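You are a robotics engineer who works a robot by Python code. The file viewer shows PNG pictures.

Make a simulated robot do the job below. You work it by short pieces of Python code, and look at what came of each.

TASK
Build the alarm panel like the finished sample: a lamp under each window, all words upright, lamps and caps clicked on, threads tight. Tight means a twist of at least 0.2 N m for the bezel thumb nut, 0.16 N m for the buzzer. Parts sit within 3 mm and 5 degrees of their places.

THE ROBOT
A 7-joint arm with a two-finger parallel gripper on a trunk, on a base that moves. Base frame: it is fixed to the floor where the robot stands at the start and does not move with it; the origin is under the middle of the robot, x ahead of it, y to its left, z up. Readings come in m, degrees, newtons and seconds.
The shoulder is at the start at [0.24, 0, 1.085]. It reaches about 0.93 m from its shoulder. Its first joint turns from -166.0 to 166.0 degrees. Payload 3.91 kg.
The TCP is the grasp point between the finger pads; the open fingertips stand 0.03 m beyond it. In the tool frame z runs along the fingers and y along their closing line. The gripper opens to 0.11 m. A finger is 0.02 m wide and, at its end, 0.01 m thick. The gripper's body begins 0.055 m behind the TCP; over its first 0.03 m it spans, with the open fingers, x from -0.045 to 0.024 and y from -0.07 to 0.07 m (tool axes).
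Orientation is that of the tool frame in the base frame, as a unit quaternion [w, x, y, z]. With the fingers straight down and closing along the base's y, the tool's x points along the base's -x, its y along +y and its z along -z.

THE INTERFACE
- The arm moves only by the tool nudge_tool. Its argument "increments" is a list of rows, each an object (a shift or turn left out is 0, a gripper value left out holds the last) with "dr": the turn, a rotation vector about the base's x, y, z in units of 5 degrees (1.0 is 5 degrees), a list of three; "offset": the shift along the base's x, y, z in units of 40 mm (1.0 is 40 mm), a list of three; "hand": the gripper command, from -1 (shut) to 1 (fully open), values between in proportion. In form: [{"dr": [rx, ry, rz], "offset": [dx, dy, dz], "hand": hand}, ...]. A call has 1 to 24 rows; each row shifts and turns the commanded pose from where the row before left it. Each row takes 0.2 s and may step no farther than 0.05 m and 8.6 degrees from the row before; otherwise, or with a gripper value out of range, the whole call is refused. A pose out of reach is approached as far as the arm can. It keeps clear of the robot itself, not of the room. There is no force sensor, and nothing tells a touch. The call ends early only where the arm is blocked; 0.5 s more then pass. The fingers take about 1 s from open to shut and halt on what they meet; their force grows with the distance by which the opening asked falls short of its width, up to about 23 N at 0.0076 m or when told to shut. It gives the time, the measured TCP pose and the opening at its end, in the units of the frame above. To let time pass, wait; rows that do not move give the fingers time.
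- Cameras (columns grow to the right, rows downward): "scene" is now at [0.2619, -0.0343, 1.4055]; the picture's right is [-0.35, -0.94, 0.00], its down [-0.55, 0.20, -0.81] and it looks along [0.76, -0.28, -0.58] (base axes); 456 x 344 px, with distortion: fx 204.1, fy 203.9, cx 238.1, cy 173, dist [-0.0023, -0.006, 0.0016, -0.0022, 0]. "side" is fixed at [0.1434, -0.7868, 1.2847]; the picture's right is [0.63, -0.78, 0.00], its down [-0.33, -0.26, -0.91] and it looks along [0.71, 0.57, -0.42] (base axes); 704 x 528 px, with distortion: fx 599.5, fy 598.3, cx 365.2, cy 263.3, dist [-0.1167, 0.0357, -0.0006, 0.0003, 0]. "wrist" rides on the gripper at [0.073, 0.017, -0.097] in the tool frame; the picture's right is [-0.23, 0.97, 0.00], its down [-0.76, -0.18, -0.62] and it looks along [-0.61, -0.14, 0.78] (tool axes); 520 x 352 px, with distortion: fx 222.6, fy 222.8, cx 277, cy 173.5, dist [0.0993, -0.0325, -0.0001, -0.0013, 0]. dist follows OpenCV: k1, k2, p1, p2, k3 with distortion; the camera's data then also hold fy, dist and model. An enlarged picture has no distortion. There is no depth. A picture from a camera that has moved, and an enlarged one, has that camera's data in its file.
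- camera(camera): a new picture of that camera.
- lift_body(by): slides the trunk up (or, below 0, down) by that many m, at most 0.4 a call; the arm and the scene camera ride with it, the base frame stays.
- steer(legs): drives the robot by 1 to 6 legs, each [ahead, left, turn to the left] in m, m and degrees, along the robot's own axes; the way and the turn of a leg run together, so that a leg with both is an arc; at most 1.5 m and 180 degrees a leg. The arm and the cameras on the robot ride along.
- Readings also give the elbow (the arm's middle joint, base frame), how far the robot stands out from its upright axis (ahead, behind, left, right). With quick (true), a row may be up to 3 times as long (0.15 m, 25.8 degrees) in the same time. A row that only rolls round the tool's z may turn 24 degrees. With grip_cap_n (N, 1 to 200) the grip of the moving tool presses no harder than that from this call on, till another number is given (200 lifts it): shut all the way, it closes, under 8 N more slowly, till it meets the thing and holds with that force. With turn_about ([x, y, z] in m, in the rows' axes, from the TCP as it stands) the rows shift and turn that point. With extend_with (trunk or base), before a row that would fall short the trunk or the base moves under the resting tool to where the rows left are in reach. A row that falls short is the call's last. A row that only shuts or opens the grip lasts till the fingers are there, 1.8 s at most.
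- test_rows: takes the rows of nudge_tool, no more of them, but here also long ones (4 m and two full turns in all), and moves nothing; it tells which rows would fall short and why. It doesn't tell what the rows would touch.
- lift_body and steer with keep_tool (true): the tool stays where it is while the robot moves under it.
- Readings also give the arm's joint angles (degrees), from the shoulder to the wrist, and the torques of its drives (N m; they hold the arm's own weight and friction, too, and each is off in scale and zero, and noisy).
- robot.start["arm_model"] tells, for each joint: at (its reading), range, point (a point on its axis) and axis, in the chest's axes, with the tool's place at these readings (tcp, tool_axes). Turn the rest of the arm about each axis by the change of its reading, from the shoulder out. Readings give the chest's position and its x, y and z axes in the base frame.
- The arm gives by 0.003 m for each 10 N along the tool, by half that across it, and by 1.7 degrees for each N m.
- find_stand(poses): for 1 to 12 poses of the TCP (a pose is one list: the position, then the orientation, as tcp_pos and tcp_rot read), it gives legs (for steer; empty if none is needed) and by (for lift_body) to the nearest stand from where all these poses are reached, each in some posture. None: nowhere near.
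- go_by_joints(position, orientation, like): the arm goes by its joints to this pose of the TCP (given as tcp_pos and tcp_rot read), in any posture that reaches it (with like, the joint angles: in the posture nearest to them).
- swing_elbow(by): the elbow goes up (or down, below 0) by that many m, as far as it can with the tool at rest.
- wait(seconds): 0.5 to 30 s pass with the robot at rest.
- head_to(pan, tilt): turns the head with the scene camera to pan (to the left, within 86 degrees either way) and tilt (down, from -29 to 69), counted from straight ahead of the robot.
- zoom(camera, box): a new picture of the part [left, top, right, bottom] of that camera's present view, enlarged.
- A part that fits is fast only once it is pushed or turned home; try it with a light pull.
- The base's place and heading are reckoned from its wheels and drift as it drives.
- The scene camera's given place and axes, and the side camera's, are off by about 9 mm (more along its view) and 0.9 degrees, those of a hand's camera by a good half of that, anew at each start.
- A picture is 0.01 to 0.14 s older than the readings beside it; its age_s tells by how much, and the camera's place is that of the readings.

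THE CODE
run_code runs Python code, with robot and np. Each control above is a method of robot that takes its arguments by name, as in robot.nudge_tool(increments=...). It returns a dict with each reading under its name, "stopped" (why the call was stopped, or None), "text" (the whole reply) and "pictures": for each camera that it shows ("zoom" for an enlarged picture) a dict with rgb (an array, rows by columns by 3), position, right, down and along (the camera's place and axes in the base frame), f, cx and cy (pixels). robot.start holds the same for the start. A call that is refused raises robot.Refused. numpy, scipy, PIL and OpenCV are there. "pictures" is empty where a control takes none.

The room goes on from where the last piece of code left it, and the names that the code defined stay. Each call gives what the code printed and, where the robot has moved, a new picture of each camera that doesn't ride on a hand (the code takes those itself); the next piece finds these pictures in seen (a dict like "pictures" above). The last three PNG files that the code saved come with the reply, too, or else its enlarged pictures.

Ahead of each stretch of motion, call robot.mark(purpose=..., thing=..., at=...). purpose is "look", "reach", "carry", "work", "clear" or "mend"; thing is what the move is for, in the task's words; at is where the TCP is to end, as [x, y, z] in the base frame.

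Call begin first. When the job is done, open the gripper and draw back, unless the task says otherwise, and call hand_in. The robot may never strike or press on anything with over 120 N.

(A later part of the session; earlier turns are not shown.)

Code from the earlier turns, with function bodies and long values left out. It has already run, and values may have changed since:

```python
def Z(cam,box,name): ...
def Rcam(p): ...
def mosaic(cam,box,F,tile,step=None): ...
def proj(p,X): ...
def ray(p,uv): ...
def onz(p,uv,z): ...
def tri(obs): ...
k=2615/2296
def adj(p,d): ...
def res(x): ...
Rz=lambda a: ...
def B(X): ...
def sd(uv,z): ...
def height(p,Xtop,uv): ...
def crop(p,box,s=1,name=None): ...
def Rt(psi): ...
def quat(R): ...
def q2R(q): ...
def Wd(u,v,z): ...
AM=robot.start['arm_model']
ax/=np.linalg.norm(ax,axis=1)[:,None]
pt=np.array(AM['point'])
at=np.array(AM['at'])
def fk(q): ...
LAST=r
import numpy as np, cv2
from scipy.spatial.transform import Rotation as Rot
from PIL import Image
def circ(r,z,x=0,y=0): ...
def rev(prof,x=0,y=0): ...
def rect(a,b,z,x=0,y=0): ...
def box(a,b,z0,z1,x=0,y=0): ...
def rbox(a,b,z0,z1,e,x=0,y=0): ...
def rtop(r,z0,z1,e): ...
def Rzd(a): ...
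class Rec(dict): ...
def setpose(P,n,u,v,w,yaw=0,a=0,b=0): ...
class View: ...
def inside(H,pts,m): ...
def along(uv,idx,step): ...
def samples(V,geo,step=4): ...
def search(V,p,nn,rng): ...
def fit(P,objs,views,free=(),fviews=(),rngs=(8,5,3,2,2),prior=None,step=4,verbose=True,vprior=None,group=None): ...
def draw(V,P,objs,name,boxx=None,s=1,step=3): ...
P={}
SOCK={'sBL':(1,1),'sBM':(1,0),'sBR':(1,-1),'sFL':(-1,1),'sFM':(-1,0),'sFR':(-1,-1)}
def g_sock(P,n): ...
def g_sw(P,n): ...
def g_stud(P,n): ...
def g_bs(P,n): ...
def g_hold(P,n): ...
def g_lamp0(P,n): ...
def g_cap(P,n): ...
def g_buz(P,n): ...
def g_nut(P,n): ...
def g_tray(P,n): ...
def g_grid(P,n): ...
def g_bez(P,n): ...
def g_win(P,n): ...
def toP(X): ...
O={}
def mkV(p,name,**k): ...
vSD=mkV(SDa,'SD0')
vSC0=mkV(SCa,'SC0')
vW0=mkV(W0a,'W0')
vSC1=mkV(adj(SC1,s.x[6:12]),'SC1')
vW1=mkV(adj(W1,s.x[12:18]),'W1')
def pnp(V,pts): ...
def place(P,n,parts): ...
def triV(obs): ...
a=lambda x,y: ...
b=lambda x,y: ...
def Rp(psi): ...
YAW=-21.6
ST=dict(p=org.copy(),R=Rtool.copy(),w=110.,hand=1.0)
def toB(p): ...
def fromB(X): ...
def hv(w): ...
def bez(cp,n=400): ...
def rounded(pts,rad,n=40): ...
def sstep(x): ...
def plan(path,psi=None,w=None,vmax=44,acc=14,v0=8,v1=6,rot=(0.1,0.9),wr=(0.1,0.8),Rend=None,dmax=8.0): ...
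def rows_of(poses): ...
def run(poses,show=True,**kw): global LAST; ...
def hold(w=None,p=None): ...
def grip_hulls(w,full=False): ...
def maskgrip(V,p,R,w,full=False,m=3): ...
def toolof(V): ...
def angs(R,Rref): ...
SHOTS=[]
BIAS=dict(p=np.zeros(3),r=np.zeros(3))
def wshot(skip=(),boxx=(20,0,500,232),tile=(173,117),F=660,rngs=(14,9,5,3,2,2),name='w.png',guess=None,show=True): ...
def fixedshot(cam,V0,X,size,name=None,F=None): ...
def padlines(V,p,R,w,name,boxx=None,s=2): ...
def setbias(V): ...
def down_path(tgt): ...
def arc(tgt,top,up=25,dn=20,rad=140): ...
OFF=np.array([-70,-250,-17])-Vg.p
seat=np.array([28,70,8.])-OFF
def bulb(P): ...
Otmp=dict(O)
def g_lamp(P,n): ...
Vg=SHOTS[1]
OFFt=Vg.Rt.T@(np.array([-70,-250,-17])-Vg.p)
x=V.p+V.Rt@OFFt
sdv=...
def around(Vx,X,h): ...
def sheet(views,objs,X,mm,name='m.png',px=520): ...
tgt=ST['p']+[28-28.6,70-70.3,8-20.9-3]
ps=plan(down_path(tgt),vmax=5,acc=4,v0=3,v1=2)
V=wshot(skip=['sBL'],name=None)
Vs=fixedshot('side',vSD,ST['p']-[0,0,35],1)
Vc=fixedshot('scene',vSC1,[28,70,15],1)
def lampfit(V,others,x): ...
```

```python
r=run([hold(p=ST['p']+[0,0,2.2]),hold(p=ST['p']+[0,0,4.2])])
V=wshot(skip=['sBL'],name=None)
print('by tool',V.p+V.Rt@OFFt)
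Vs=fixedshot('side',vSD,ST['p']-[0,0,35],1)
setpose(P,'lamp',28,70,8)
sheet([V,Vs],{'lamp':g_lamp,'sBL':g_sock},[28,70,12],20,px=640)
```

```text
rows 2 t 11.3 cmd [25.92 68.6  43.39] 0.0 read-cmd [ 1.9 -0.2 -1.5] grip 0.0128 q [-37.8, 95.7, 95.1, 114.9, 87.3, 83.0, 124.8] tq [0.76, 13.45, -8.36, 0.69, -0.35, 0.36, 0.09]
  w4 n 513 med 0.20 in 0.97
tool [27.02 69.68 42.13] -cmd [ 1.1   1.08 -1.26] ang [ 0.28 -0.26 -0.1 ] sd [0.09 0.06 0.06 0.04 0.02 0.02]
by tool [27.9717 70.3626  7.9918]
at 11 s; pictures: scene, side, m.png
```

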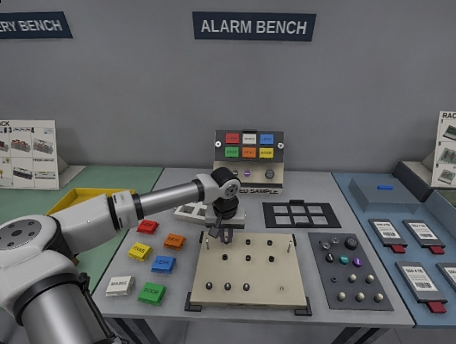

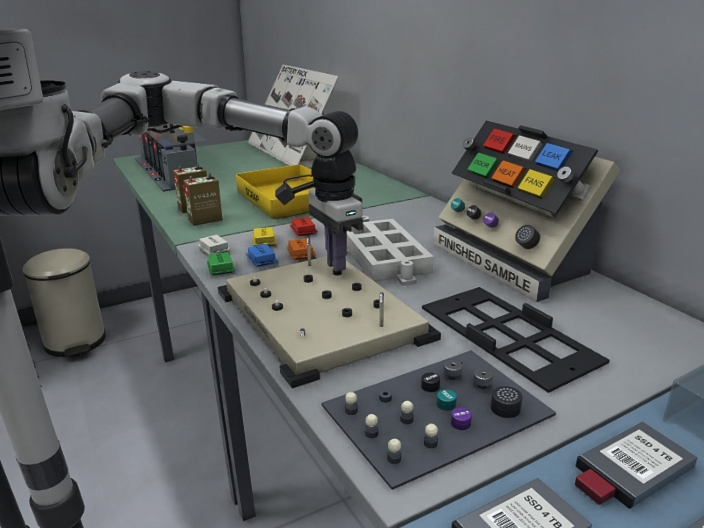

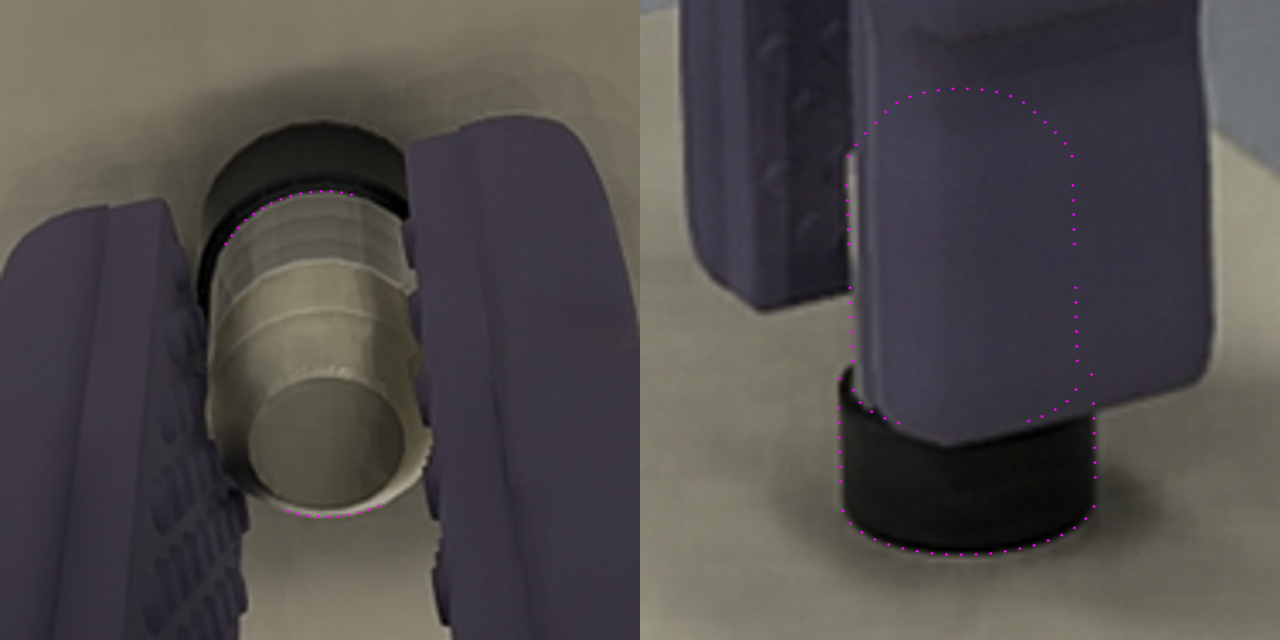

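```python
def jac(q):
    R=np.eye(3);t=np.zeros(3);A=[];Pp=[]
    for i in range(7):
        A.append(R@ax[i]);Pp.append(R@pt[i]+t)
        Ri=Rot.from_rotvec(ax[i]*np.radians(q[i]-at[i])).as_matrix()
        t=R@(pt[i]-Ri@pt[i])+t;R=R@Ri
    x=R@np.array(AM['tcp'])+t+np.array([0,0,-0.03])
    B=Rzd(-YAW)
    return np.array([np.concatenate([B@np.cross(a,x-p),B@a]) for a,p in zip(A,Pp)])
def wrench(r,r0):
    J=jac(r['joint angles']);d=np.array(r['joint torques'])-np.array(r0['joint torques']);Wt=1/np.array([.15,.2,.15,.1,.05,.05,.03])
    f=np.linalg.lstsq(J[:,:3]*Wt[:,None],d*Wt,rcond=None)[0];f6=np.linalg.lstsq(J*Wt[:,None],d*Wt,rcond=None)[0]
    return np.round(f,1),np.round(d-J[:,:3]@f,2),np.round(f6,2)
print(jac(LAST['joint angles']))
print('press',wrench(SHOTS[3].read,SHOTS[2].read));print('pull',wrench(SHOTS[4].read,SHOTS[2].read))
for Vx in SHOTS: print(Vx.read['chest position'],Vx.read['trunk travel left (down, up)'],Vx.read['tcp_pos'],Vx.read['tcp_rot'])
```

```text
[[ 0.0186 -0.4474  0.      0.      0.     -1.    ]
 [ 0.1244  0.2104  0.2438  0.8607 -0.509   0.    ]
 [-0.2112  0.1683 -0.3738  0.5066  0.8565  0.0993]
 [-0.3058 -0.2398 -0.0235 -0.0262  0.1305 -0.9911]
 [ 0.1913  0.1335  0.0013  0.5685 -0.8136 -0.1221]
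 [-0.1344  0.1927  0.      0.8202  0.5721  0.0061]
 [-0.0001  0.0002  0.      0.005   0.0037 -1.    ]]
press (array([ 1.5, -0.8, -9.3]), array([ 0.16, -0.15, -0.02, -0.24, -0.07,  0.03,  0.09]), array([ 2.85, -0.88, -9.21, -0.01,  0.4 , -0.09]))
pull (array([-2.9,  0.3,  1.1]), array([-0.12, -0.48, -0.17, -0.  ,  0.01,  0.01,  0.08]), array([-2.96,  0.72,  1.16, -0.12,  0.  , -0.08]))
[0.3424, -0.001, 1.0872] [-0.6, 0.082] [0.6582, -0.4108, 0.8842] [0.001, 0.189, 0.982, 0.001]
[0.3423, -0.0009, 1.0871] [-0.6, 0.082] [0.6544, -0.4131, 0.8474] [0.001, 0.189, 0.982, 0.001]
[0.3424, -0.0009, 1.0872] [-0.6, 0.082] [0.864, -0.1496, 0.8855] [0.001, 0.189, 0.982, 0.001]
[0.3422, -0.0013, 1.0878] [-0.6, 0.082] [0.8639, -0.1505, 0.8725] [0.002, 0.189, 0.982, 0.001]
[0.3421, -0.0004, 1.0864] [-0.6, 0.082] [0.8639, -0.1505, 0.8725] [0.002, 0.189, 0.982, 0.001]
at 11 s; pictures: none, as the robot has not moved
```

```python
r=run([hold(p=ST['p']+[0,0,1.3])])
V=wshot(skip=['sBL'],name=None)
print('by tool',V.p+V.Rt@OFFt);print('pull',wrench(r,SHOTS[2].read))
sheet([V],{'lamp':g_lamp,'sBL':g_sock},[28,70,12],20,px=640)
```

```text
rows 1 t 11.7 cmd [25.92 68.6  44.69] 0.0 read-cmd [ 2.  -0.2 -2.8] grip 0.0128 q [-37.7, 95.7, 95.1, 114.8, 87.1, 83.2, 124.8] tq [1.8, 15.15, -10.57, 0.66, -0.34, -0.17, 0.08]
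  w5 n 513 med 0.19 in 0.97
tool [27.14 69.67 42.13] -cmd [ 1.21  1.07 -2.56] ang [ 0.3  -0.06 -0.08] sd [0.09 0.06 0.06 0.04 0.02 0.02]
by tool [27.971  70.3608  7.9932]
pull (array([-1.7, -1.5,  6.2]), array([0.08, 0.22, 0.07, 0.04, 0.01, 0.  , 0.07]), array([-1.56, -1.5 ,  6.16,  0.02,  0.02, -0.07]))
at 12 s; pictures: scene, side, m.png
```

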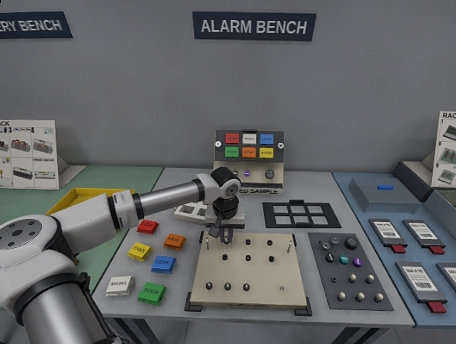

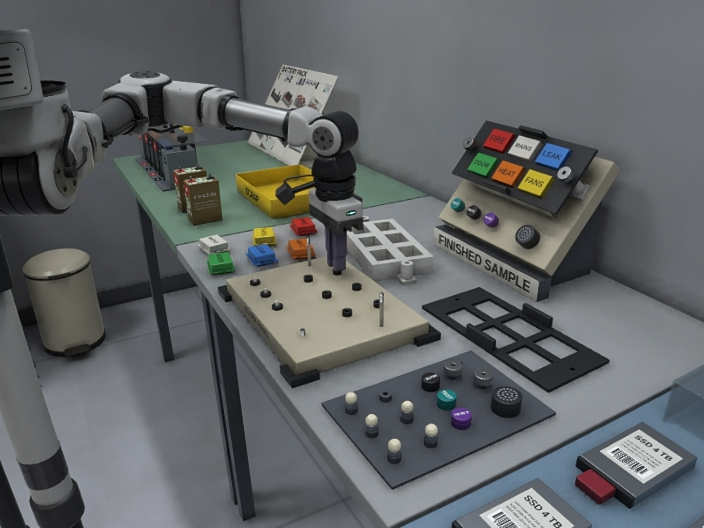

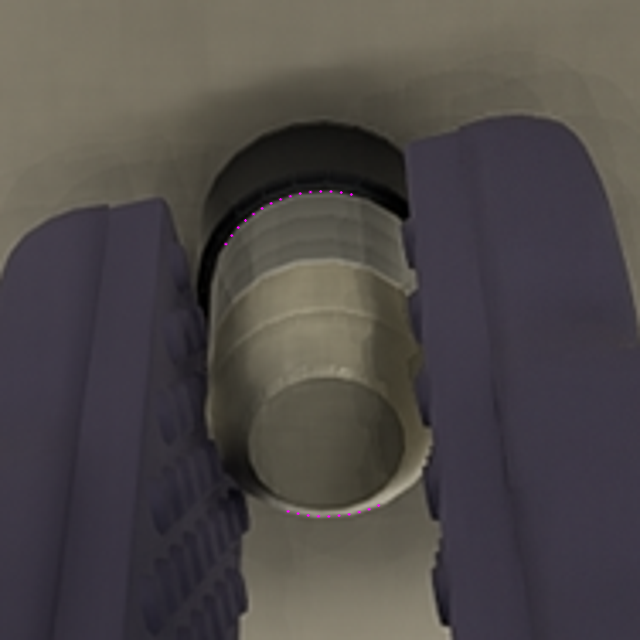

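```python
def g_lampin(P,n):
    a,b=SOCK[n];x,y=a*P['su'],b*P['sv']
    return [('hull',rev([(P['sr'],0),(P['sr'],P['sh'])],x,y)),('hull',rev([(P['lr'],8)]+bulb(P),x,y))]
O['sBL']=g_lampin
BT=np.array([1.6,1.2,-1.05]);BP=np.array([1.15,1.0,-0.1])
def pick_lamp(n):
    global Vg,OFFt,BT
    x=np.array([P[n+'.u'],P[n+'.v'],17.]);tgt=x-[0,0.2,0]-BT
    robot.mark(purpose='clear',thing='lamp',at=toB(ST['p']+[0,0,25]))
    run([hold(w=28)],show=False)
    robot.mark(purpose='reach',thing='lamp',at=toB(x))
    ps=plan(arc(tgt,108,up=16,dn=24),v0=8,v1=4)
    ps.append((ps[-1][0],ps[-1][1],0,ps[-1][3]));run(ps)
    BIAS['p']=BT.copy();Vg=wshot(skip=[n],name=None);BT=Vg.p-Vg.cmd[0]
    OFFt=Vg.Rt.T@(np.array([x[0],x[1],-17])-Vg.p);print('OFFt',OFFt);OFFt[1]=0.2
    assert 0.0115<LAST['grip_width']<0.0145
def carry_lamp(n,s):
    global Vh,BP
    a,b=SOCK[s];goal=np.array([a*28,b*70,8.]);seat=goal-ST['R']@OFFt
    robot.mark(purpose='carry',thing='lamp',at=toB(seat))
    run(plan(arc(seat+[0,0,12]-BP,112,up=18,dn=10),v0=6,v1=5));O[n]=g_hold
    BIAS['p']=BP.copy();Vh=wshot(skip=[s],name=None);BP=Vh.p-Vh.cmd[0]
    x=Vh.p+Vh.Rt@OFFt;print('lamp-goal',x-goal);setpose(P,'lamp',*x)
    Vs=fixedshot('side',vSD,x,1);sheet([Vh,Vs],{'lamp':g_lamp,s:g_sock},x,22,px=600)
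def press_lamp(s):
    a,b=SOCK[s];goal=np.array([a*28,b*70,8.]);x=Vh.p+Vh.Rt@OFFt
    robot.mark(purpose='work',thing='lamp',at=toB(goal-ST['R']@OFFt))
    r=run(plan(down_path(ST['p']+goal-x-[0,0,3.3]),vmax=5,acc=4,v0=3,v1=2));print('press',wrench(r,Vh.read)[0])
    V=wshot(skip=[s],name=None,guess=goal-ST['R']@OFFt,show=False);e=V.p+V.Rt@OFFt-goal;print('pressed: lamp-goal',e)
    assert abs(e[2])<0.4
    r=run([hold(p=ST['p']+[0,0,3]),hold(p=ST['p']+[0,0,5.7])]);f=wrench(r,Vh.read)[0];print('pull',f)
    V=wshot(skip=[s],name=None,guess=goal-ST['R']@OFFt,show=False);e2=V.p+V.Rt@OFFt-goal;print('pulled: lamp-goal',e2)
    setpose(P,'lamp',*goal);sheet([V],{'lamp':g_lamp},goal+[0,0,5],20,name='p_%s.png'%s,px=400)
    assert abs(e2[2]-e[2])<0.2 and f[2]>2.5
    O[s]=g_lampin
pick_lamp('L5');carry_lamp('L5','sBM')
```

```text
rows 15 t 16.4 cmd [ -71.57 -301.42   18.05] 0.0 read-cmd [ 1.7 -0.7 -0.3] grip 0.013 q [15.6, 96.1, 99.7, 104.1, 86.4, 79.1, 82.8] tq [1.32, 15.73, -8.75, -0.34, 0.04, 0.0, 0.04]
  w6 n 476 med 0.14 in 0.98
tool [ -69.63 -301.02   18.25] -cmd [1.94 0.4  0.2 ] ang [ 0.01  0.03 -0.11] sd [0.11 0.11 0.06 0.05 0.03 0.03]
OFFt [ 0.3291  0.9973 35.2502]
rows 13 t 19.4 cmd [27.18 -1.2  55.35] 0.0 read-cmd [ 2.2 -1.6 -0.7] grip 0.0129 q [-28.4, 97.4, 94.2, 113.9, 84.9, 83.2, 116.7] tq [1.57, 14.24, -8.58, -0.21, 0.12, -0.04, 0.0]
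  w7 n 724 med 0.12 in 0.97
tool [28.61 -1.04 56.04] -cmd [1.43 0.16 0.69] ang [ 0.02 -0.02 -0.11] sd [0.07 0.07 0.06 0.03 0.02 0.01]
lamp-goal [ 0.2924 -0.8268 12.7883]
at 19 s; pictures: scene, side, m.png
```

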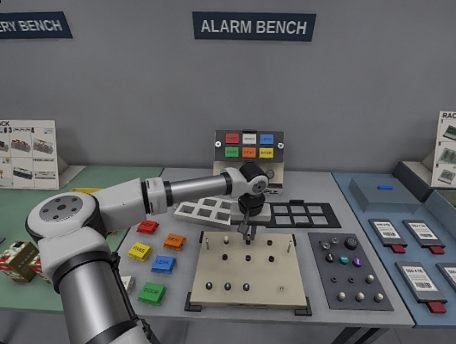

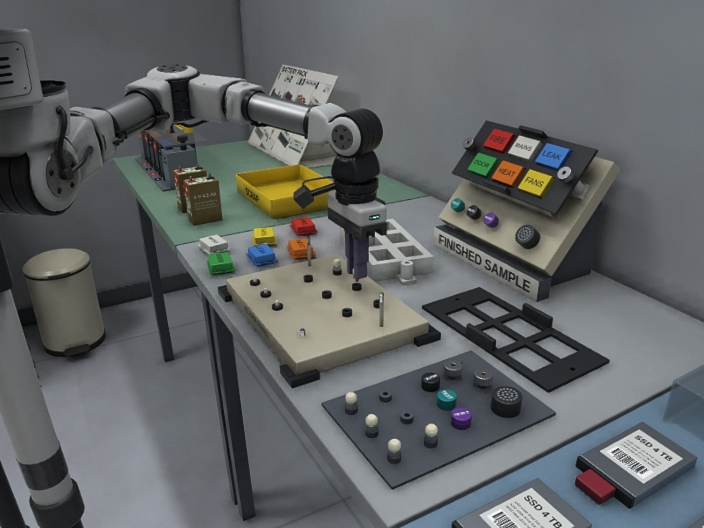

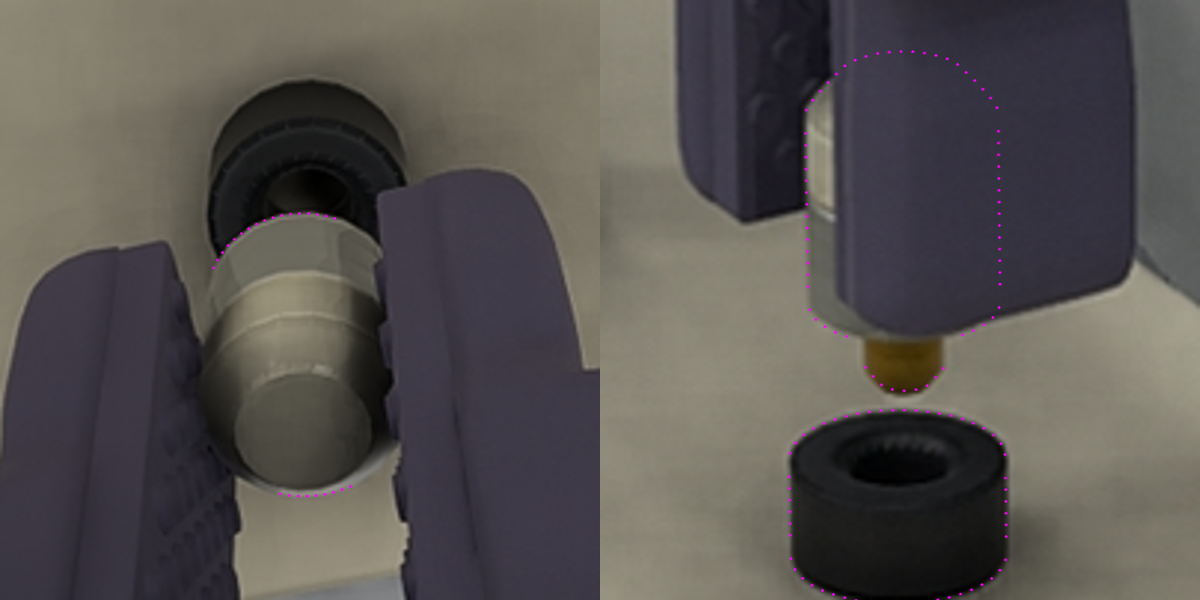

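```python
press_lamp('sBM')
```

```text
rows 4 t 20.4 cmd [26.89 -0.37 39.26] 0.0 read-cmd [ 2.2 -2.1  3.5] grip 0.0129 q [-28.5, 96.4, 95.6, 114.0, 86.4, 82.2, 116.5] tq [2.2, 11.44, -5.05, -0.08, 0.01, -0.17, 0.11]
press [  0.2  -0.8 -10. ]
pressed: lamp-goal [ 0.0372 -0.1242 -0.0861]
rows 2 t 21.0 cmd [26.89 -0.37 44.96] 0.0 read-cmd [ 2.3 -2.2 -2.2] grip 0.0129 q [-28.4, 96.5, 95.5, 114.0, 86.2, 82.3, 116.6] tq [1.29, 15.07, -9.49, 0.13, -0.06, 0.07, 0.03]
pull [-1.   0.2  3.2]
pulled: lamp-goal [ 0.0352 -0.0985 -0.1013]
at 21 s; pictures: scene, side, p_sBM.png
```

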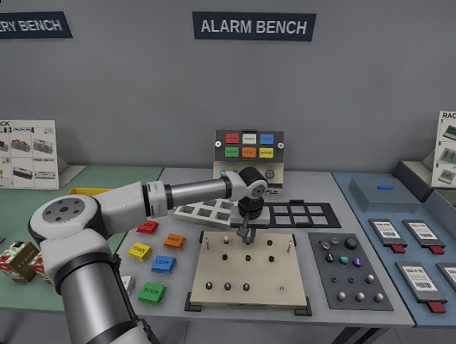

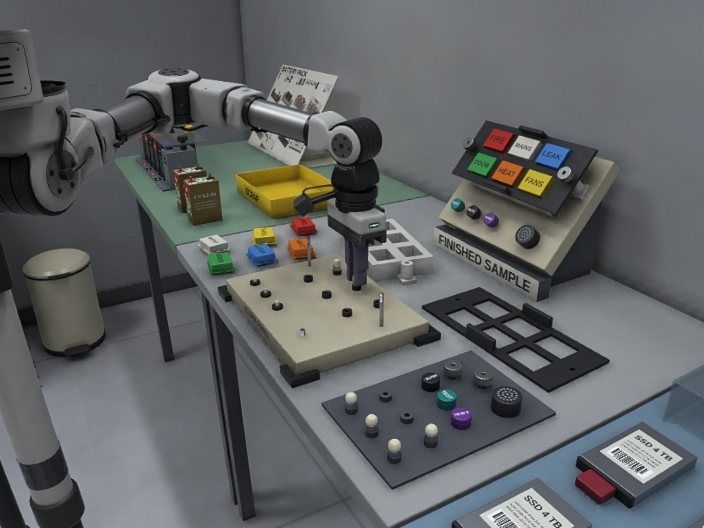

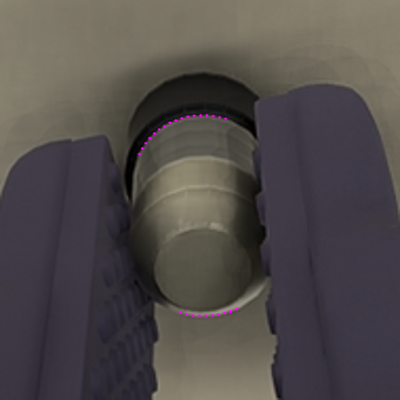

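```python
OBS={'stL':(0,125,3,55.5),'stR':(0,-125,3,55.5)}
def clearance(poses,below=0,m=6):
    pts=np.array([ST['p']]+[p[0] for p in poses]);Rs=[ST['R']]+[p[1] for p in poses];w=ST['w'];ws=[w]
    for p in poses: w=p[2] if p[2] is not None else w;ws.append(max(w,14))
    t=np.linspace(0,len(pts)-1,len(pts)*10);X=np.stack([np.interp(t,np.arange(len(pts)),pts[:,i]) for i in range(3)],1)
    from scipy.ndimage import gaussian_filter1d
    out={}
    for Y in (X,gaussian_filter1d(X,8,axis=0,mode='nearest')):
        for n,(u,v,r,top) in OBS.items():
            for tt,x in zip(t,Y):
                k=int(round(tt));d=Rs[k].T@(np.array([u,v,x[2]])-x)
                if abs(d[0])<10+r+m and abs(d[1])<ws[k]/2+13+r+m: out[n]=min(out.get(n,999),round(x[2]-30-below-top,1))
    return out
def pick_lamp(n,top=108):
    global Vg,OFFt,BT
    x=np.array([P[n+'.u'],P[n+'.v'],17.]);tgt=x-[0,0.2,0]-BT
    w0=ST['w'];ST['w']=28
    ps=plan(arc(tgt,top,up=16,dn=24),v0=8,v1=4);c=clearance(ps);print('clear',c);ST['w']=w0;assert min(list(c.values())+[99])>8
    robot.mark(purpose='clear',thing='lamp',at=toB(ST['p']+[0,0,25]))
    run([hold(w=28)],show=False)
    robot.mark(purpose='reach',thing='lamp',at=toB(x))
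    ps.append((ps[-1][0],ps[-1][1],0,ps[-1][3]));run(ps)
    BIAS['p']=BT.copy();Vg=wshot(skip=[n],name=None);BT=0.5*BT+0.5*(Vg.p-Vg.cmd[0])
    OFFt=Vg.Rt.T@(np.array([x[0],x[1],-17])-Vg.p);print('OFFt',OFFt);OFFt[1]=0.25
    assert 0.0115<LAST['grip_width']<0.0145
def carry_lamp(n,s,top=112):
    global Vh,BP
    a,b=SOCK[s];goal=np.array([a*28,b*70,8.]);seat=goal-ST['R']@OFFt
    ps=plan(arc(seat+[0,0,12]-BP,top,up=18,dn=10),v0=6,v1=5);c=clearance(ps,11);print('clear',c);assert min(list(c.values())+[99])>6
    robot.mark(purpose='carry',thing='lamp',at=toB(seat))
    run(ps);O[n]=g_hold
    BIAS['p']=BP.copy();Vh=wshot(skip=[s],name=None);BP=0.5*BP+0.5*(Vh.p-Vh.cmd[0])
    x=Vh.p+Vh.Rt@OFFt;print('lamp-goal',x-goal);setpose(P,'lamp',*x)
    Vs=fixedshot('side',vSD,x,1);sheet([Vh,Vs],{'lamp':g_lamp,s:g_sock},x,22,px=600)
BT=np.array([1.7,0.8,-0.4]);BP=np.array([1.3,0.6,0.3])
pick_lamp('L6',115);carry_lamp('L6','sBR',122)
```

```text
clear {'stR': np.float64(25.8)}
rows 15 t 25.6 cmd [ -71.67 -351.04   17.4 ] 0.0 read-cmd [ 2.3  0.8 -1.6] grip 0.0133 q [23.3, 95.6, 100.1, 95.9, 85.5, 79.3, 83.2] tq [1.2, 16.65, -8.83, -0.36, 0.06, 0.01, 0.04]
  w10 n 371 med 0.17 in 0.99
tool [ -69.33 -349.93   16.62] -cmd [ 2.34  1.11 -0.78] ang [ 0.1   0.02 -0.1 ] sd [0.13 0.14 0.09 0.06 0.04 0.04]
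OFFt [ 0.6281 -0.1692 33.6202]
clear {'stR': np.float64(1.7)}
Traceback (most recent call last):
  File "code29", line 37, in <module>
    pick_lamp('L6',115);carry_lamp('L6','sBR',122)
                        ~~~~~~~~~~^^^^^^^^^^^^^^^^
  File "code29", line 30, in carry_lamp
    ps=plan(arc(seat+[0,0,12]-BP,top,up=18,dn=10),v0=6,v1=5);c=clearance(ps,11);print('clear',c);assert min(list(c.values())+[99])>6
                                                                                                        ^^^^^^^^^^^^^^^^^^^^^^^^^^^^
AssertionError
at 26 s; pictures: scene, side, 265_zoom.png, 266_zoom.png, 267_zoom.png
```

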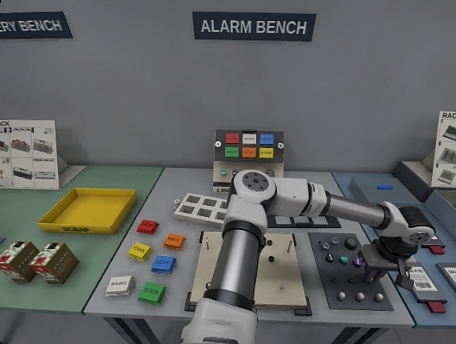

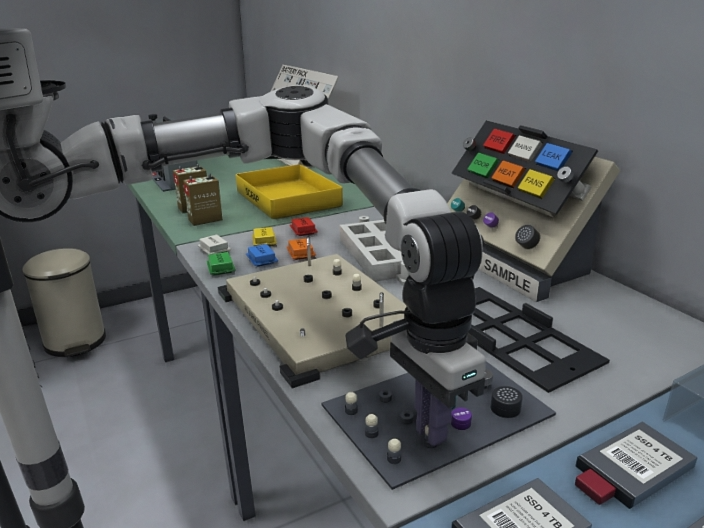

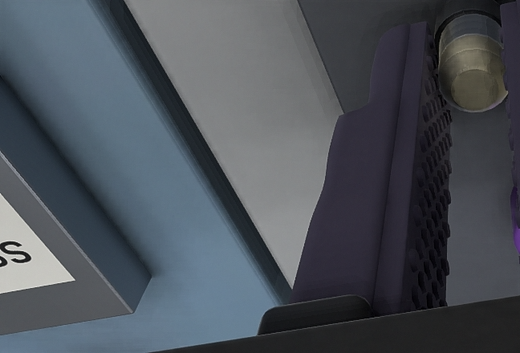

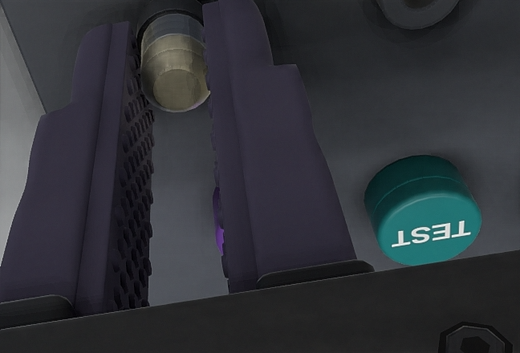

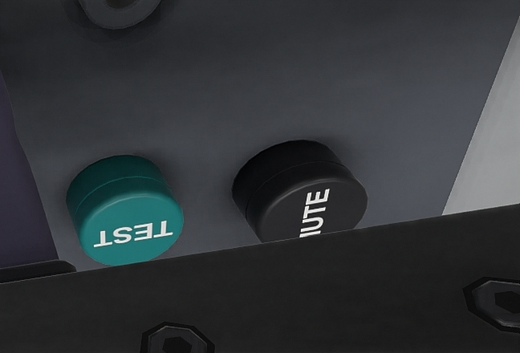

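```python
def arc(tgt,top,up=25,dn=20,rad=None):
    p=ST['p'].copy();tgt=np.array(tgt,float)
    def rr(x): return 70 if np.hypot(x[0],abs(x[1])-125)<75 else 140
    r1,r2=(rr(p),rr(tgt)) if rad is None else (rad if hasattr(rad,'__len__') else (rad,rad))
    return rounded([p,[p[0],p[1],top],[tgt[0],tgt[1],top],tgt],[(max(top-p[2]-up,1),r1),(r2,max(top-tgt[2]-dn,1))])
carry_lamp('L6','sBR',124)
```

```text
clear {'stR': np.float64(11.4)}
rows 13 t 28.6 cmd [ 27.33 -70.85  53.32] 0.0 read-cmd [3.2 1.1 0.3] grip 0.0133 q [-18.7, 97.5, 94.7, 111.1, 84.7, 82.9, 109.7] tq [1.15, 14.09, -8.36, -0.18, 0.16, -0.1, 0.02]
  w11 n 773 med 0.17 in 0.97
tool [ 29.13 -69.29  54.53] -cmd [1.8  1.56 1.21] ang [-0.03 -0.01 -0.12] sd [0.07 0.06 0.06 0.03 0.02 0.01]
lamp-goal [ 0.5034  0.9493 12.9128]
at 29 s; pictures: scene, side, m.png
```

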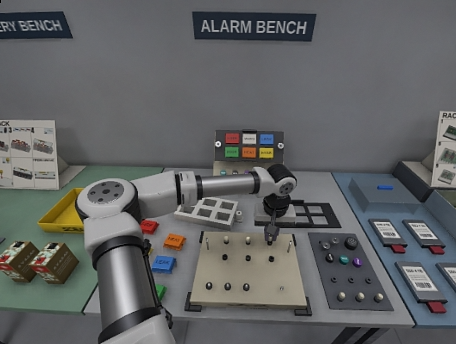

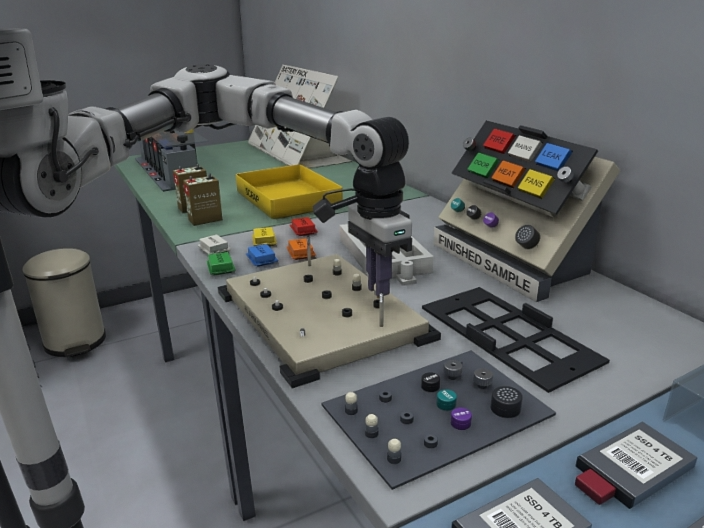

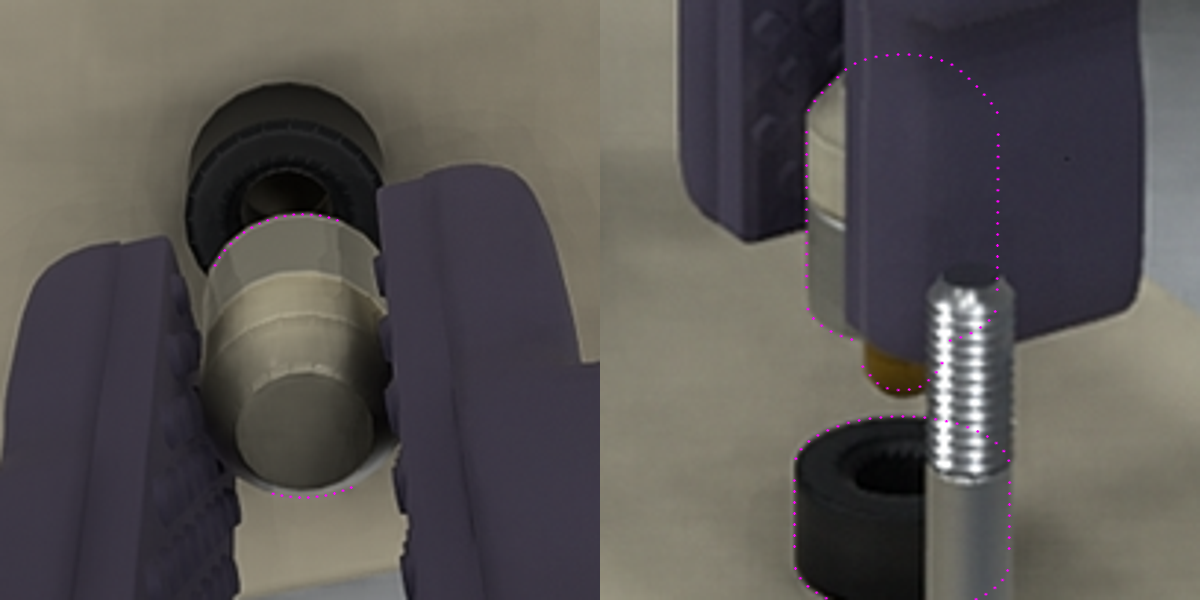

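```python
P['lpl']=7.0
press_lamp('sBR')
pick_lamp('L1',118);carry_lamp('L1','sFL',100)
```

```text
rows 4 t 29.6 cmd [ 26.82 -71.8   37.11] 0.0 read-cmd [1.4 0.6 4.2] grip 0.0133 q [-18.2, 96.6, 96.2, 111.0, 86.1, 82.1, 109.3] tq [3.25, 12.0, -5.64, 0.01, -0.01, -1.04, 0.02]
press [ 1.  -3.9 -9.1]
pressed: lamp-goal [ 0.101   0.1263 -0.0674]
rows 2 t 30.2 cmd [ 26.82 -71.8   42.81] 0.0 read-cmd [ 1.4  0.5 -1.5] grip 0.0133 q [-18.2, 96.7, 96.1, 111.1, 85.9, 82.2, 109.3] tq [1.99, 15.92, -11.26, 0.04, -0.18, -0.55, 0.07]
pull [-0.6 -2.   7. ]
pulled: lamp-goal [ 0.1019  0.1101 -0.0654]
clear {'stR': np.float64(10.8)}
rows 12 t 34.9 cmd [-121.99 -251.15   17.59] 0.0 read-cmd [2.  0.7 0.6] grip 0.0128 q [8.4, 98.0, 99.9, 118.7, 87.7, 77.4, 75.3] tq [1.35, 13.81, -8.29, -0.19, 0.06, -0.01, 0.07]
  w14 n 327 med 0.31 in 0.83
tool [-119.14 -250.18   18.83] -cmd [2.85 0.97 1.24] ang [-0.28 -0.05  0.14] sd [0.3  0.23 0.25 0.11 0.09 0.05]
OFFt [ 0.8631  0.3603 35.8272]
clear {}
rows 13 t 37.9 cmd [-28.69  68.67  55.07] 0.0 read-cmd [ 0.3  1.2 -1.1] grip 0.0128 q [-43.8, 97.1, 93.0, 125.5, 85.9, 83.4, 120.2] tq [1.08, 13.03, -8.24, 0.01, 0.1, -0.06, 0.03]
  w15 n 513 med 0.11 in 0.99
tool [-28.27  70.33  54.11] -cmd [ 0.42  1.67 -0.96] ang [-0.08  0.03 -0.03] sd [0.21 0.1  0.14 0.07 0.03 0.01]
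lamp-goal [-1.1516  0.535  10.2844]
at 38 s; pictures: scene, side, p_sBR.png, m.png
```

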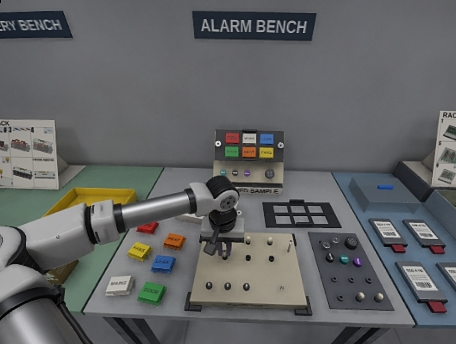

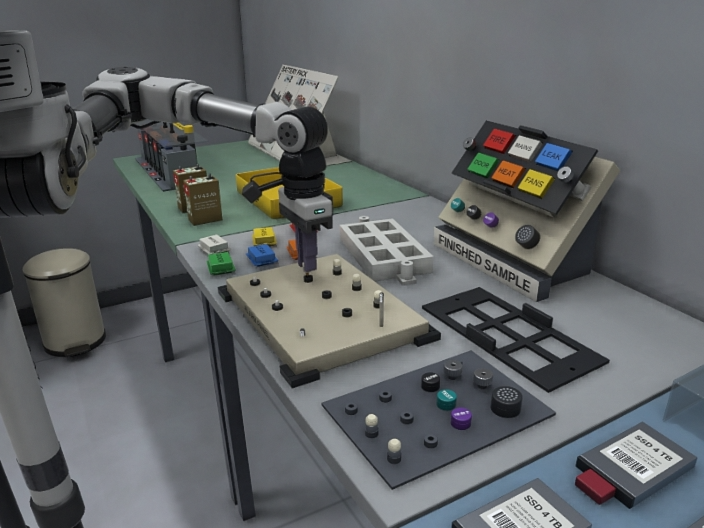

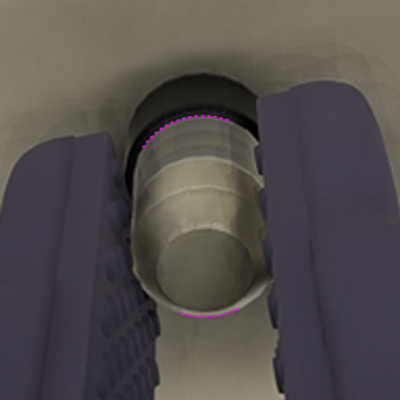

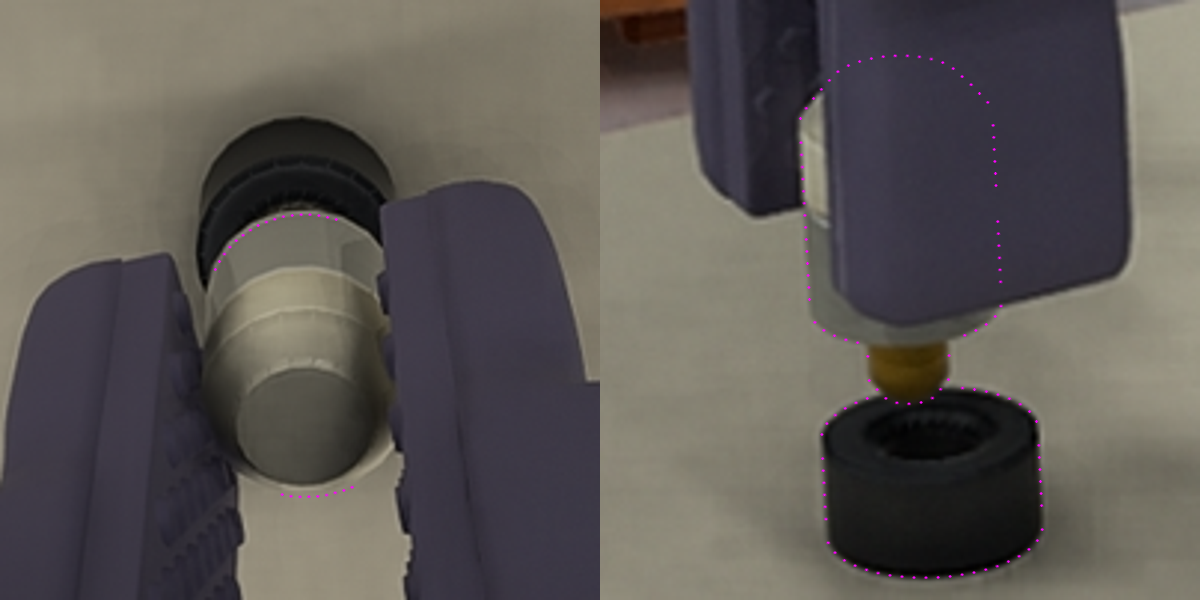

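```python
press_lamp('sFL')
P.update(pa=110,pb=150,pu=-40,ka=12,kg=0.5,kl=28,kh=14,te=-185)
def g_blk(P,n):
    su=1 if n[1]=='B' else -1; sv=1 if n[2]=='L' else -1
    u0=P['pu']+su*(P['pa']+P['kg']);v0=sv*(P['pb']+P['kg']);a,l=P['ka'],P['kl']
    def bx(ua,ub,va,vb): return box(abs(ub-ua)/2,abs(vb-va)/2,P['T'],P['T']+P['kh'],(ua+ub)/2,(va+vb)/2)
    return [('hull',bx(u0,u0+su*a,v0+sv*a,v0-sv*l)),('hull',bx(u0+su*a,u0-su*l,v0,v0+sv*a))]
def g_pan(P,n): return [('hull',rbox(P['pa'],P['pb'],P['T'],0,2.0,P['pu'],0))]
for n,uv in dict(a=(1204,790),b=(1322,753),c=(1322,719),d=(1205,755),e=(1183,742),f=(556,1006),g=(700,960),h=(492,890),i=(555,972),j=(700,925)).items():
    print(n,vSD.onw(np.array(uv)*k,-30),vSD.onw(np.array(uv)*k,-17))
```

```text
rows 4 t 39.0 cmd [-27.54  68.13  41.49] 0.0 read-cmd [1.5 0.6 2.9] grip 0.0128 q [-43.3, 96.4, 94.4, 125.1, 87.2, 82.7, 120.1] tq [1.83, 11.35, -7.22, -0.79, 0.47, -0.83, 0.11]
press [ 3.4 -1.9 -6.2]
pressed: lamp-goal [0.3032 0.006  0.182 ]
rows 2 t 39.7 cmd [-27.54  68.13  47.19] 0.0 read-cmd [ 1.5 -0.3 -1.4] grip 0.0128 q [-43.2, 96.6, 94.0, 125.0, 86.7, 83.0, 120.1] tq [2.39, 13.21, -9.19, -0.58, 0.13, -0.61, 0.06]
pull [ 1.8 -1.9  1.1]
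pulled: lamp-goal [ 0.8688 -0.6977  2.8848]
Traceback (most recent call last):
  File "code32", line 2, in <module>
    press_lamp('sFL')
    ~~~~~~~~~~^^^^^^^
  File "code27", line 35, in press_lamp
    assert abs(e2[2]-e[2])<0.2 and f[2]>2.5
           ^^^^^^^^^^^^^^^^^^^^^^^^^^^^^^^^
AssertionError
at 40 s; pictures: scene, side, p_sFL.png
```

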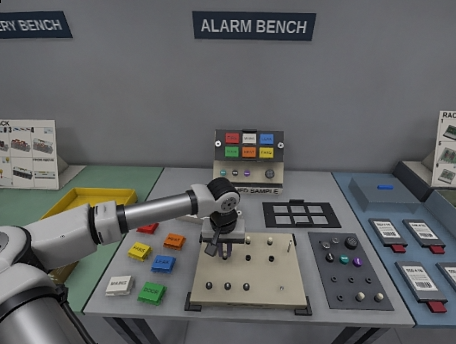

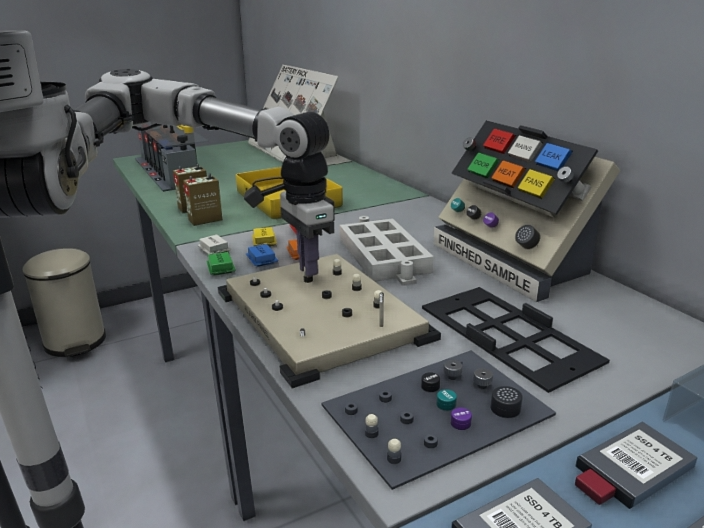

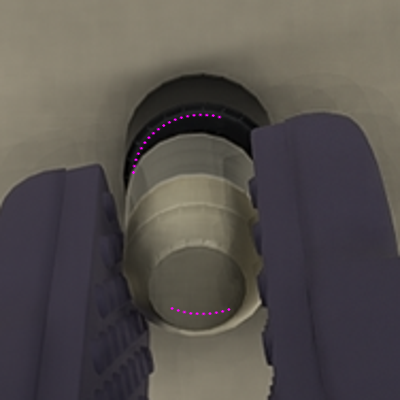

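```python
robot.mark(purpose='mend',thing='lamp',at=toB(np.array([-28,70,8.])-ST['R']@OFFt))
r=run([hold(p=ST['p']+[-0.5,0.4,2.5]),hold(p=ST['p']+[-1.0,0.9,6])])
BIAS['p']=np.array([0.8,1.3,-0.6]);Vh=wshot(skip=['sFL'],name=None)
goal=np.array([-28,70,8.]);x=Vh.p+Vh.Rt@OFFt;print('lamp-goal',x-goal);setpose(P,'lamp',*x)
Vs=fixedshot('side',vSD,x,1);sheet([Vh,Vs],{'lamp':g_lamp,'sFL':g_sock},x,22,px=600)
```

```text
rows 2 t 40.3 cmd [-28.54  69.03  53.19] 0.0 read-cmd [ 1.9 -0.9 -0.6] grip 0.0128 q [-43.6, 97.2, 93.0, 125.5, 85.9, 83.3, 120.0] tq [1.26, 12.89, -7.85, -0.26, -0.03, 0.07, 0.05]
  w18 n 514 med 0.10 in 0.98
tool [-27.73  69.    54.23] -cmd [ 0.8  -0.03  1.04] ang [-0.09 -0.05 -0.03] sd [0.19 0.1  0.13 0.06 0.03 0.01]
lamp-goal [-0.5662 -0.8047 10.3995]
at 40 s; pictures: scene, side, m.png
```

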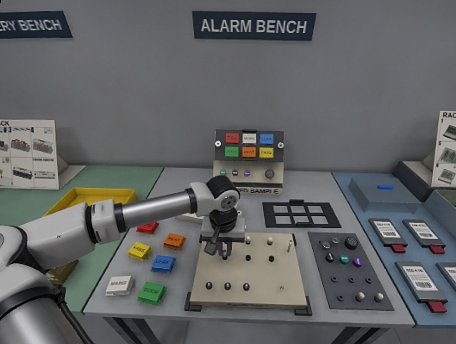

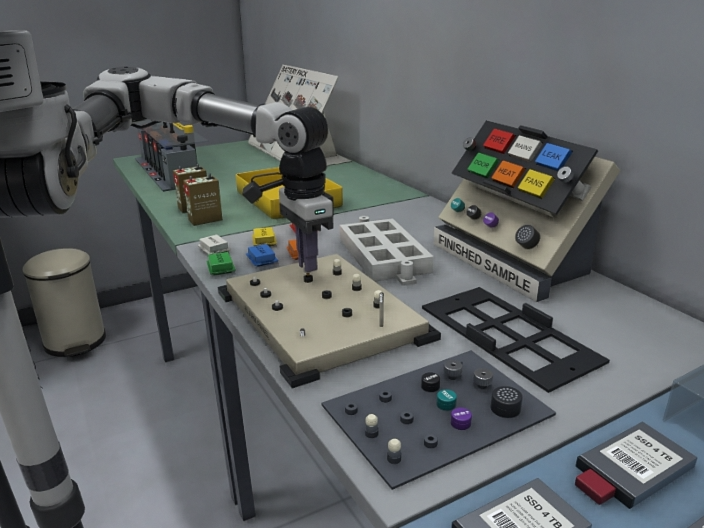

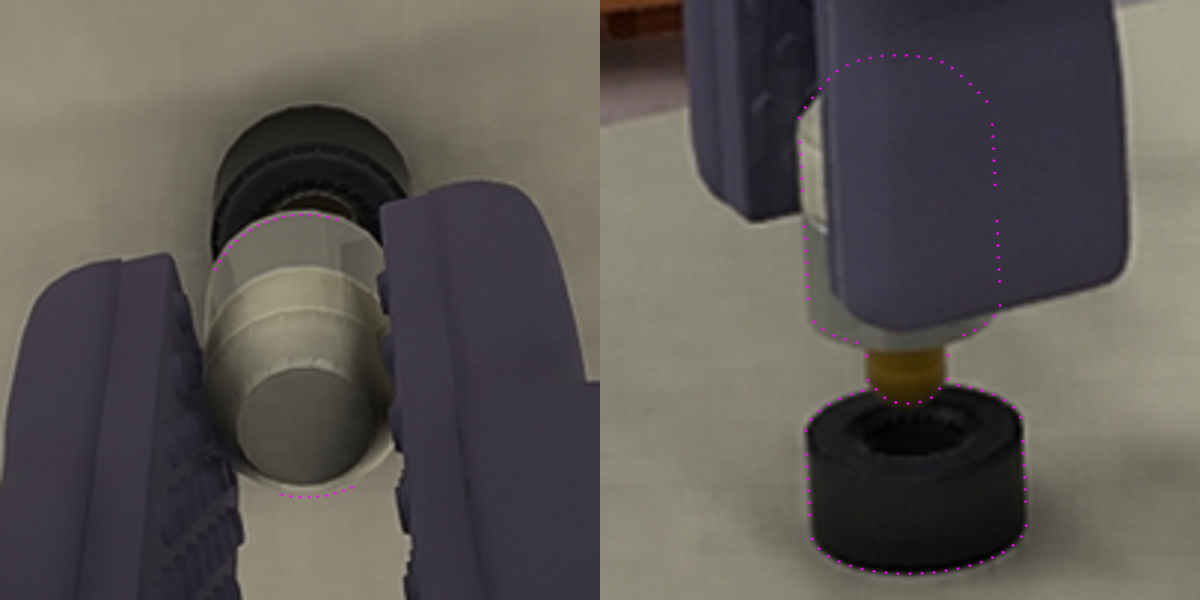

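```python
def press_lamp(s,purpose='work'):
    a,b=SOCK[s];goal=np.array([a*28,b*70,8.]);x=Vh.p+Vh.Rt@OFFt
    robot.mark(purpose=purpose,thing='lamp',at=toB(goal-ST['R']@OFFt))
    d=goal-x; d[:2]+=0.4*((Vh.p-Vh.cmd[0])-BP)[:2]; d[2]+=(Vh.p-Vh.cmd[0])[2]-0.1
    z0=ST['p'][2]+d[2]
    r=run(plan(down_path(ST['p']+d-[0,0,4.8]),vmax=5.5,acc=4,v0=3,v1=2));f=wrench(r,Vh.read)[0];print('press',f)
    if f[2]>-10.5: r=run([hold(p=ST['p']-[0,0,2])]);f=wrench(r,Vh.read)[0];print('press',f)
    V=wshot(skip=[s],name=None,guess=goal-ST['R']@OFFt,show=False);e=V.p+V.Rt@OFFt-goal;print('pressed: lamp-goal',e)
    assert abs(e[2])<0.6
    dz=(-f[2]+5.5)*0.36
    r=run([hold(p=ST['p']+[0,0,dz*0.55]),hold(p=ST['p']+[0,0,dz])]);f=wrench(r,Vh.read)[0];print('pull',f)
    V=wshot(skip=[s],name=None,guess=goal-ST['R']@OFFt,show=False);e2=V.p+V.Rt@OFFt-goal;print('pulled: lamp-goal',e2)
    setpose(P,'lamp',*goal);sheet([V],{'lamp':g_lamp},goal+[0,0,5],20,name='p_%s.png'%s,px=400)
    assert abs(e2[2]-e[2])<0.2 and f[2]>2.5
    O[s]=g_lampin
BP=np.array([1.0,0.9,0.1])
press_lamp('sFL','mend')
P.update(pa=110,pb=150,pu=-40,ka=12,kg=0.5,kl=28,kh=14,te=-185)
for n,uv in dict(a=(1204,790),b=(1322,753),c=(1322,719),d=(1205,755),e=(1183,742),f=(556,1006),g=(700,960),h=(492,890),i=(555,972),j=(700,925)).items():
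    print(n,vSD.onw(np.array(uv)*k,-30),vSD.onw(np.array(uv)*k,-18))
```

```text
rows 4 t 41.3 cmd [-28.05  69.47  38.93] 0.0 read-cmd [ 1.1 -1.4  4.6] grip 0.0128 q [-43.4, 96.4, 94.5, 125.2, 87.3, 82.5, 120.1] tq [2.38, 10.13, -3.61, -0.12, 0.2, -0.48, 0.03]
press [  2.   -1.9 -14.2]
pressed: lamp-goal [0.3045 0.0196 0.1789]
rows 2 t 41.9 cmd [-28.05  69.47  46.02] 0.0 read-cmd [ 1.2 -1.4 -2.4] grip 0.0128 q [-43.6, 96.5, 94.3, 125.3, 87.0, 82.5, 120.2] tq [-0.01, 14.9, -9.91, -0.52, 0.22, 0.61, 0.08]
pull [-0.6  2.6  7.4]
pulled: lamp-goal [0.3046 0.0316 0.1793]
a [  41.5946 -161.4527  -30.    ] [  30.4889 -176.9445  -18.    ]
b [  83.1203 -162.4042  -30.    ] [  70.9774 -177.8723  -18.    ]
c [  94.7172 -146.7503  -30.    ] [  82.2847 -162.6094  -18.    ]
d [  52.7378 -145.7873  -30.    ] [  41.3537 -161.6704  -18.    ]
e [  51.2628 -136.4346  -30.    ] [  39.9156 -152.5513  -18.    ]
f [-162.1386 -161.952   -30.    ] [-168.1561 -177.4314  -18.    ]
g [-121.0141 -162.6619  -30.    ] [-128.0587 -178.1235  -18.    ]
h [-156.0363 -104.1969  -30.    ] [-162.2062 -121.1188  -18.    ]
i [-156.3791 -148.098   -30.    ] [-162.5405 -163.9234  -18.    ]
j [-113.9685 -148.2179  -30.    ] [-121.189  -164.0403  -18.    ]
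at 42 s; pictures: scene, side, p_sFL.png
```

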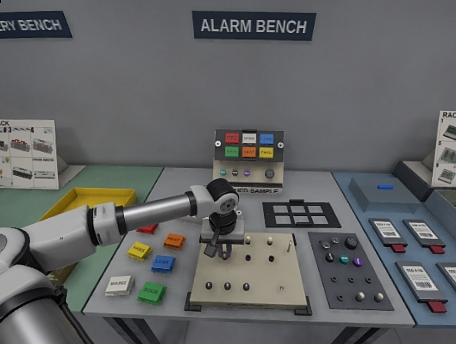

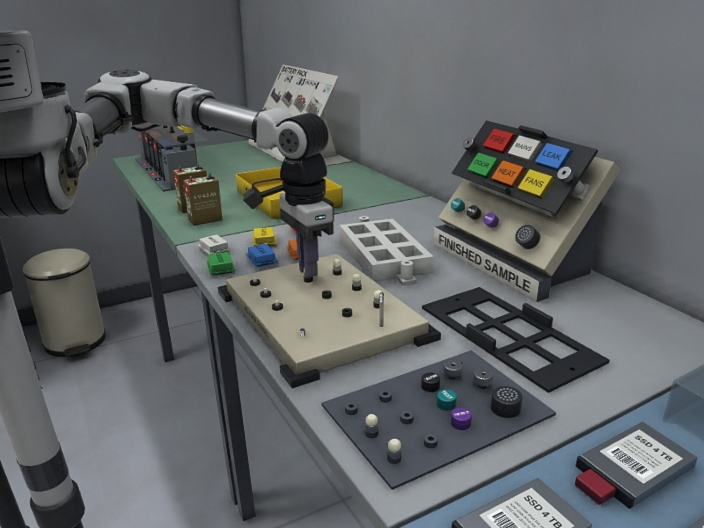

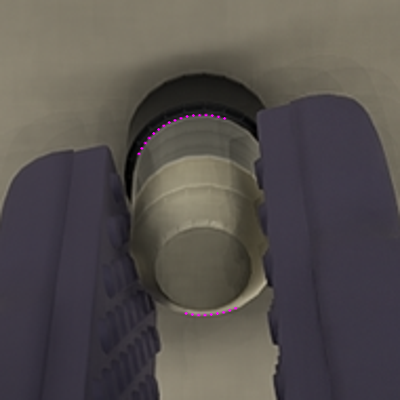

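```python
P.update(pa=110,pb=150,pu=-40,ka=12,kg=0.3,kl=28.5,kh=12)
Ob={n:g_blk for n in('kFL','kFR','kBL','kBR')};Ob['pan']=g_pan
sdv,_=fit(P,Ob,[vSD,vSC1,vW1,vW0,vSC0],['pa','pb','pu','ka','kg','kl','kh'],[],rngs=(4,3,2,2),prior={k:1 for k in ['pa','pb','pu','ka','kg','kl','kh']});print({k:round(P[k],2) for k in sdv})
draw(vSD,P,Ob,'d1.png',(150,330,1560,1200),1)
def g_pan_line(P,n): return [('flat',rbox(P['pa'],P['pb'],P['T'],0,2.0,P['pu'],0))]
pick_lamp('L2',104);carry_lamp('L2','sFM',100)
```

```text
Traceback (most recent call last):
  File "code35", line 3, in <module>
    Ob={n:g_blk for n in('kFL','kFR','kBL','kBR')};Ob['pan']=g_pan
          ^^^^^
NameError: name 'g_blk' is not defined
at 42 s; pictures: none, as the robot has not moved
```

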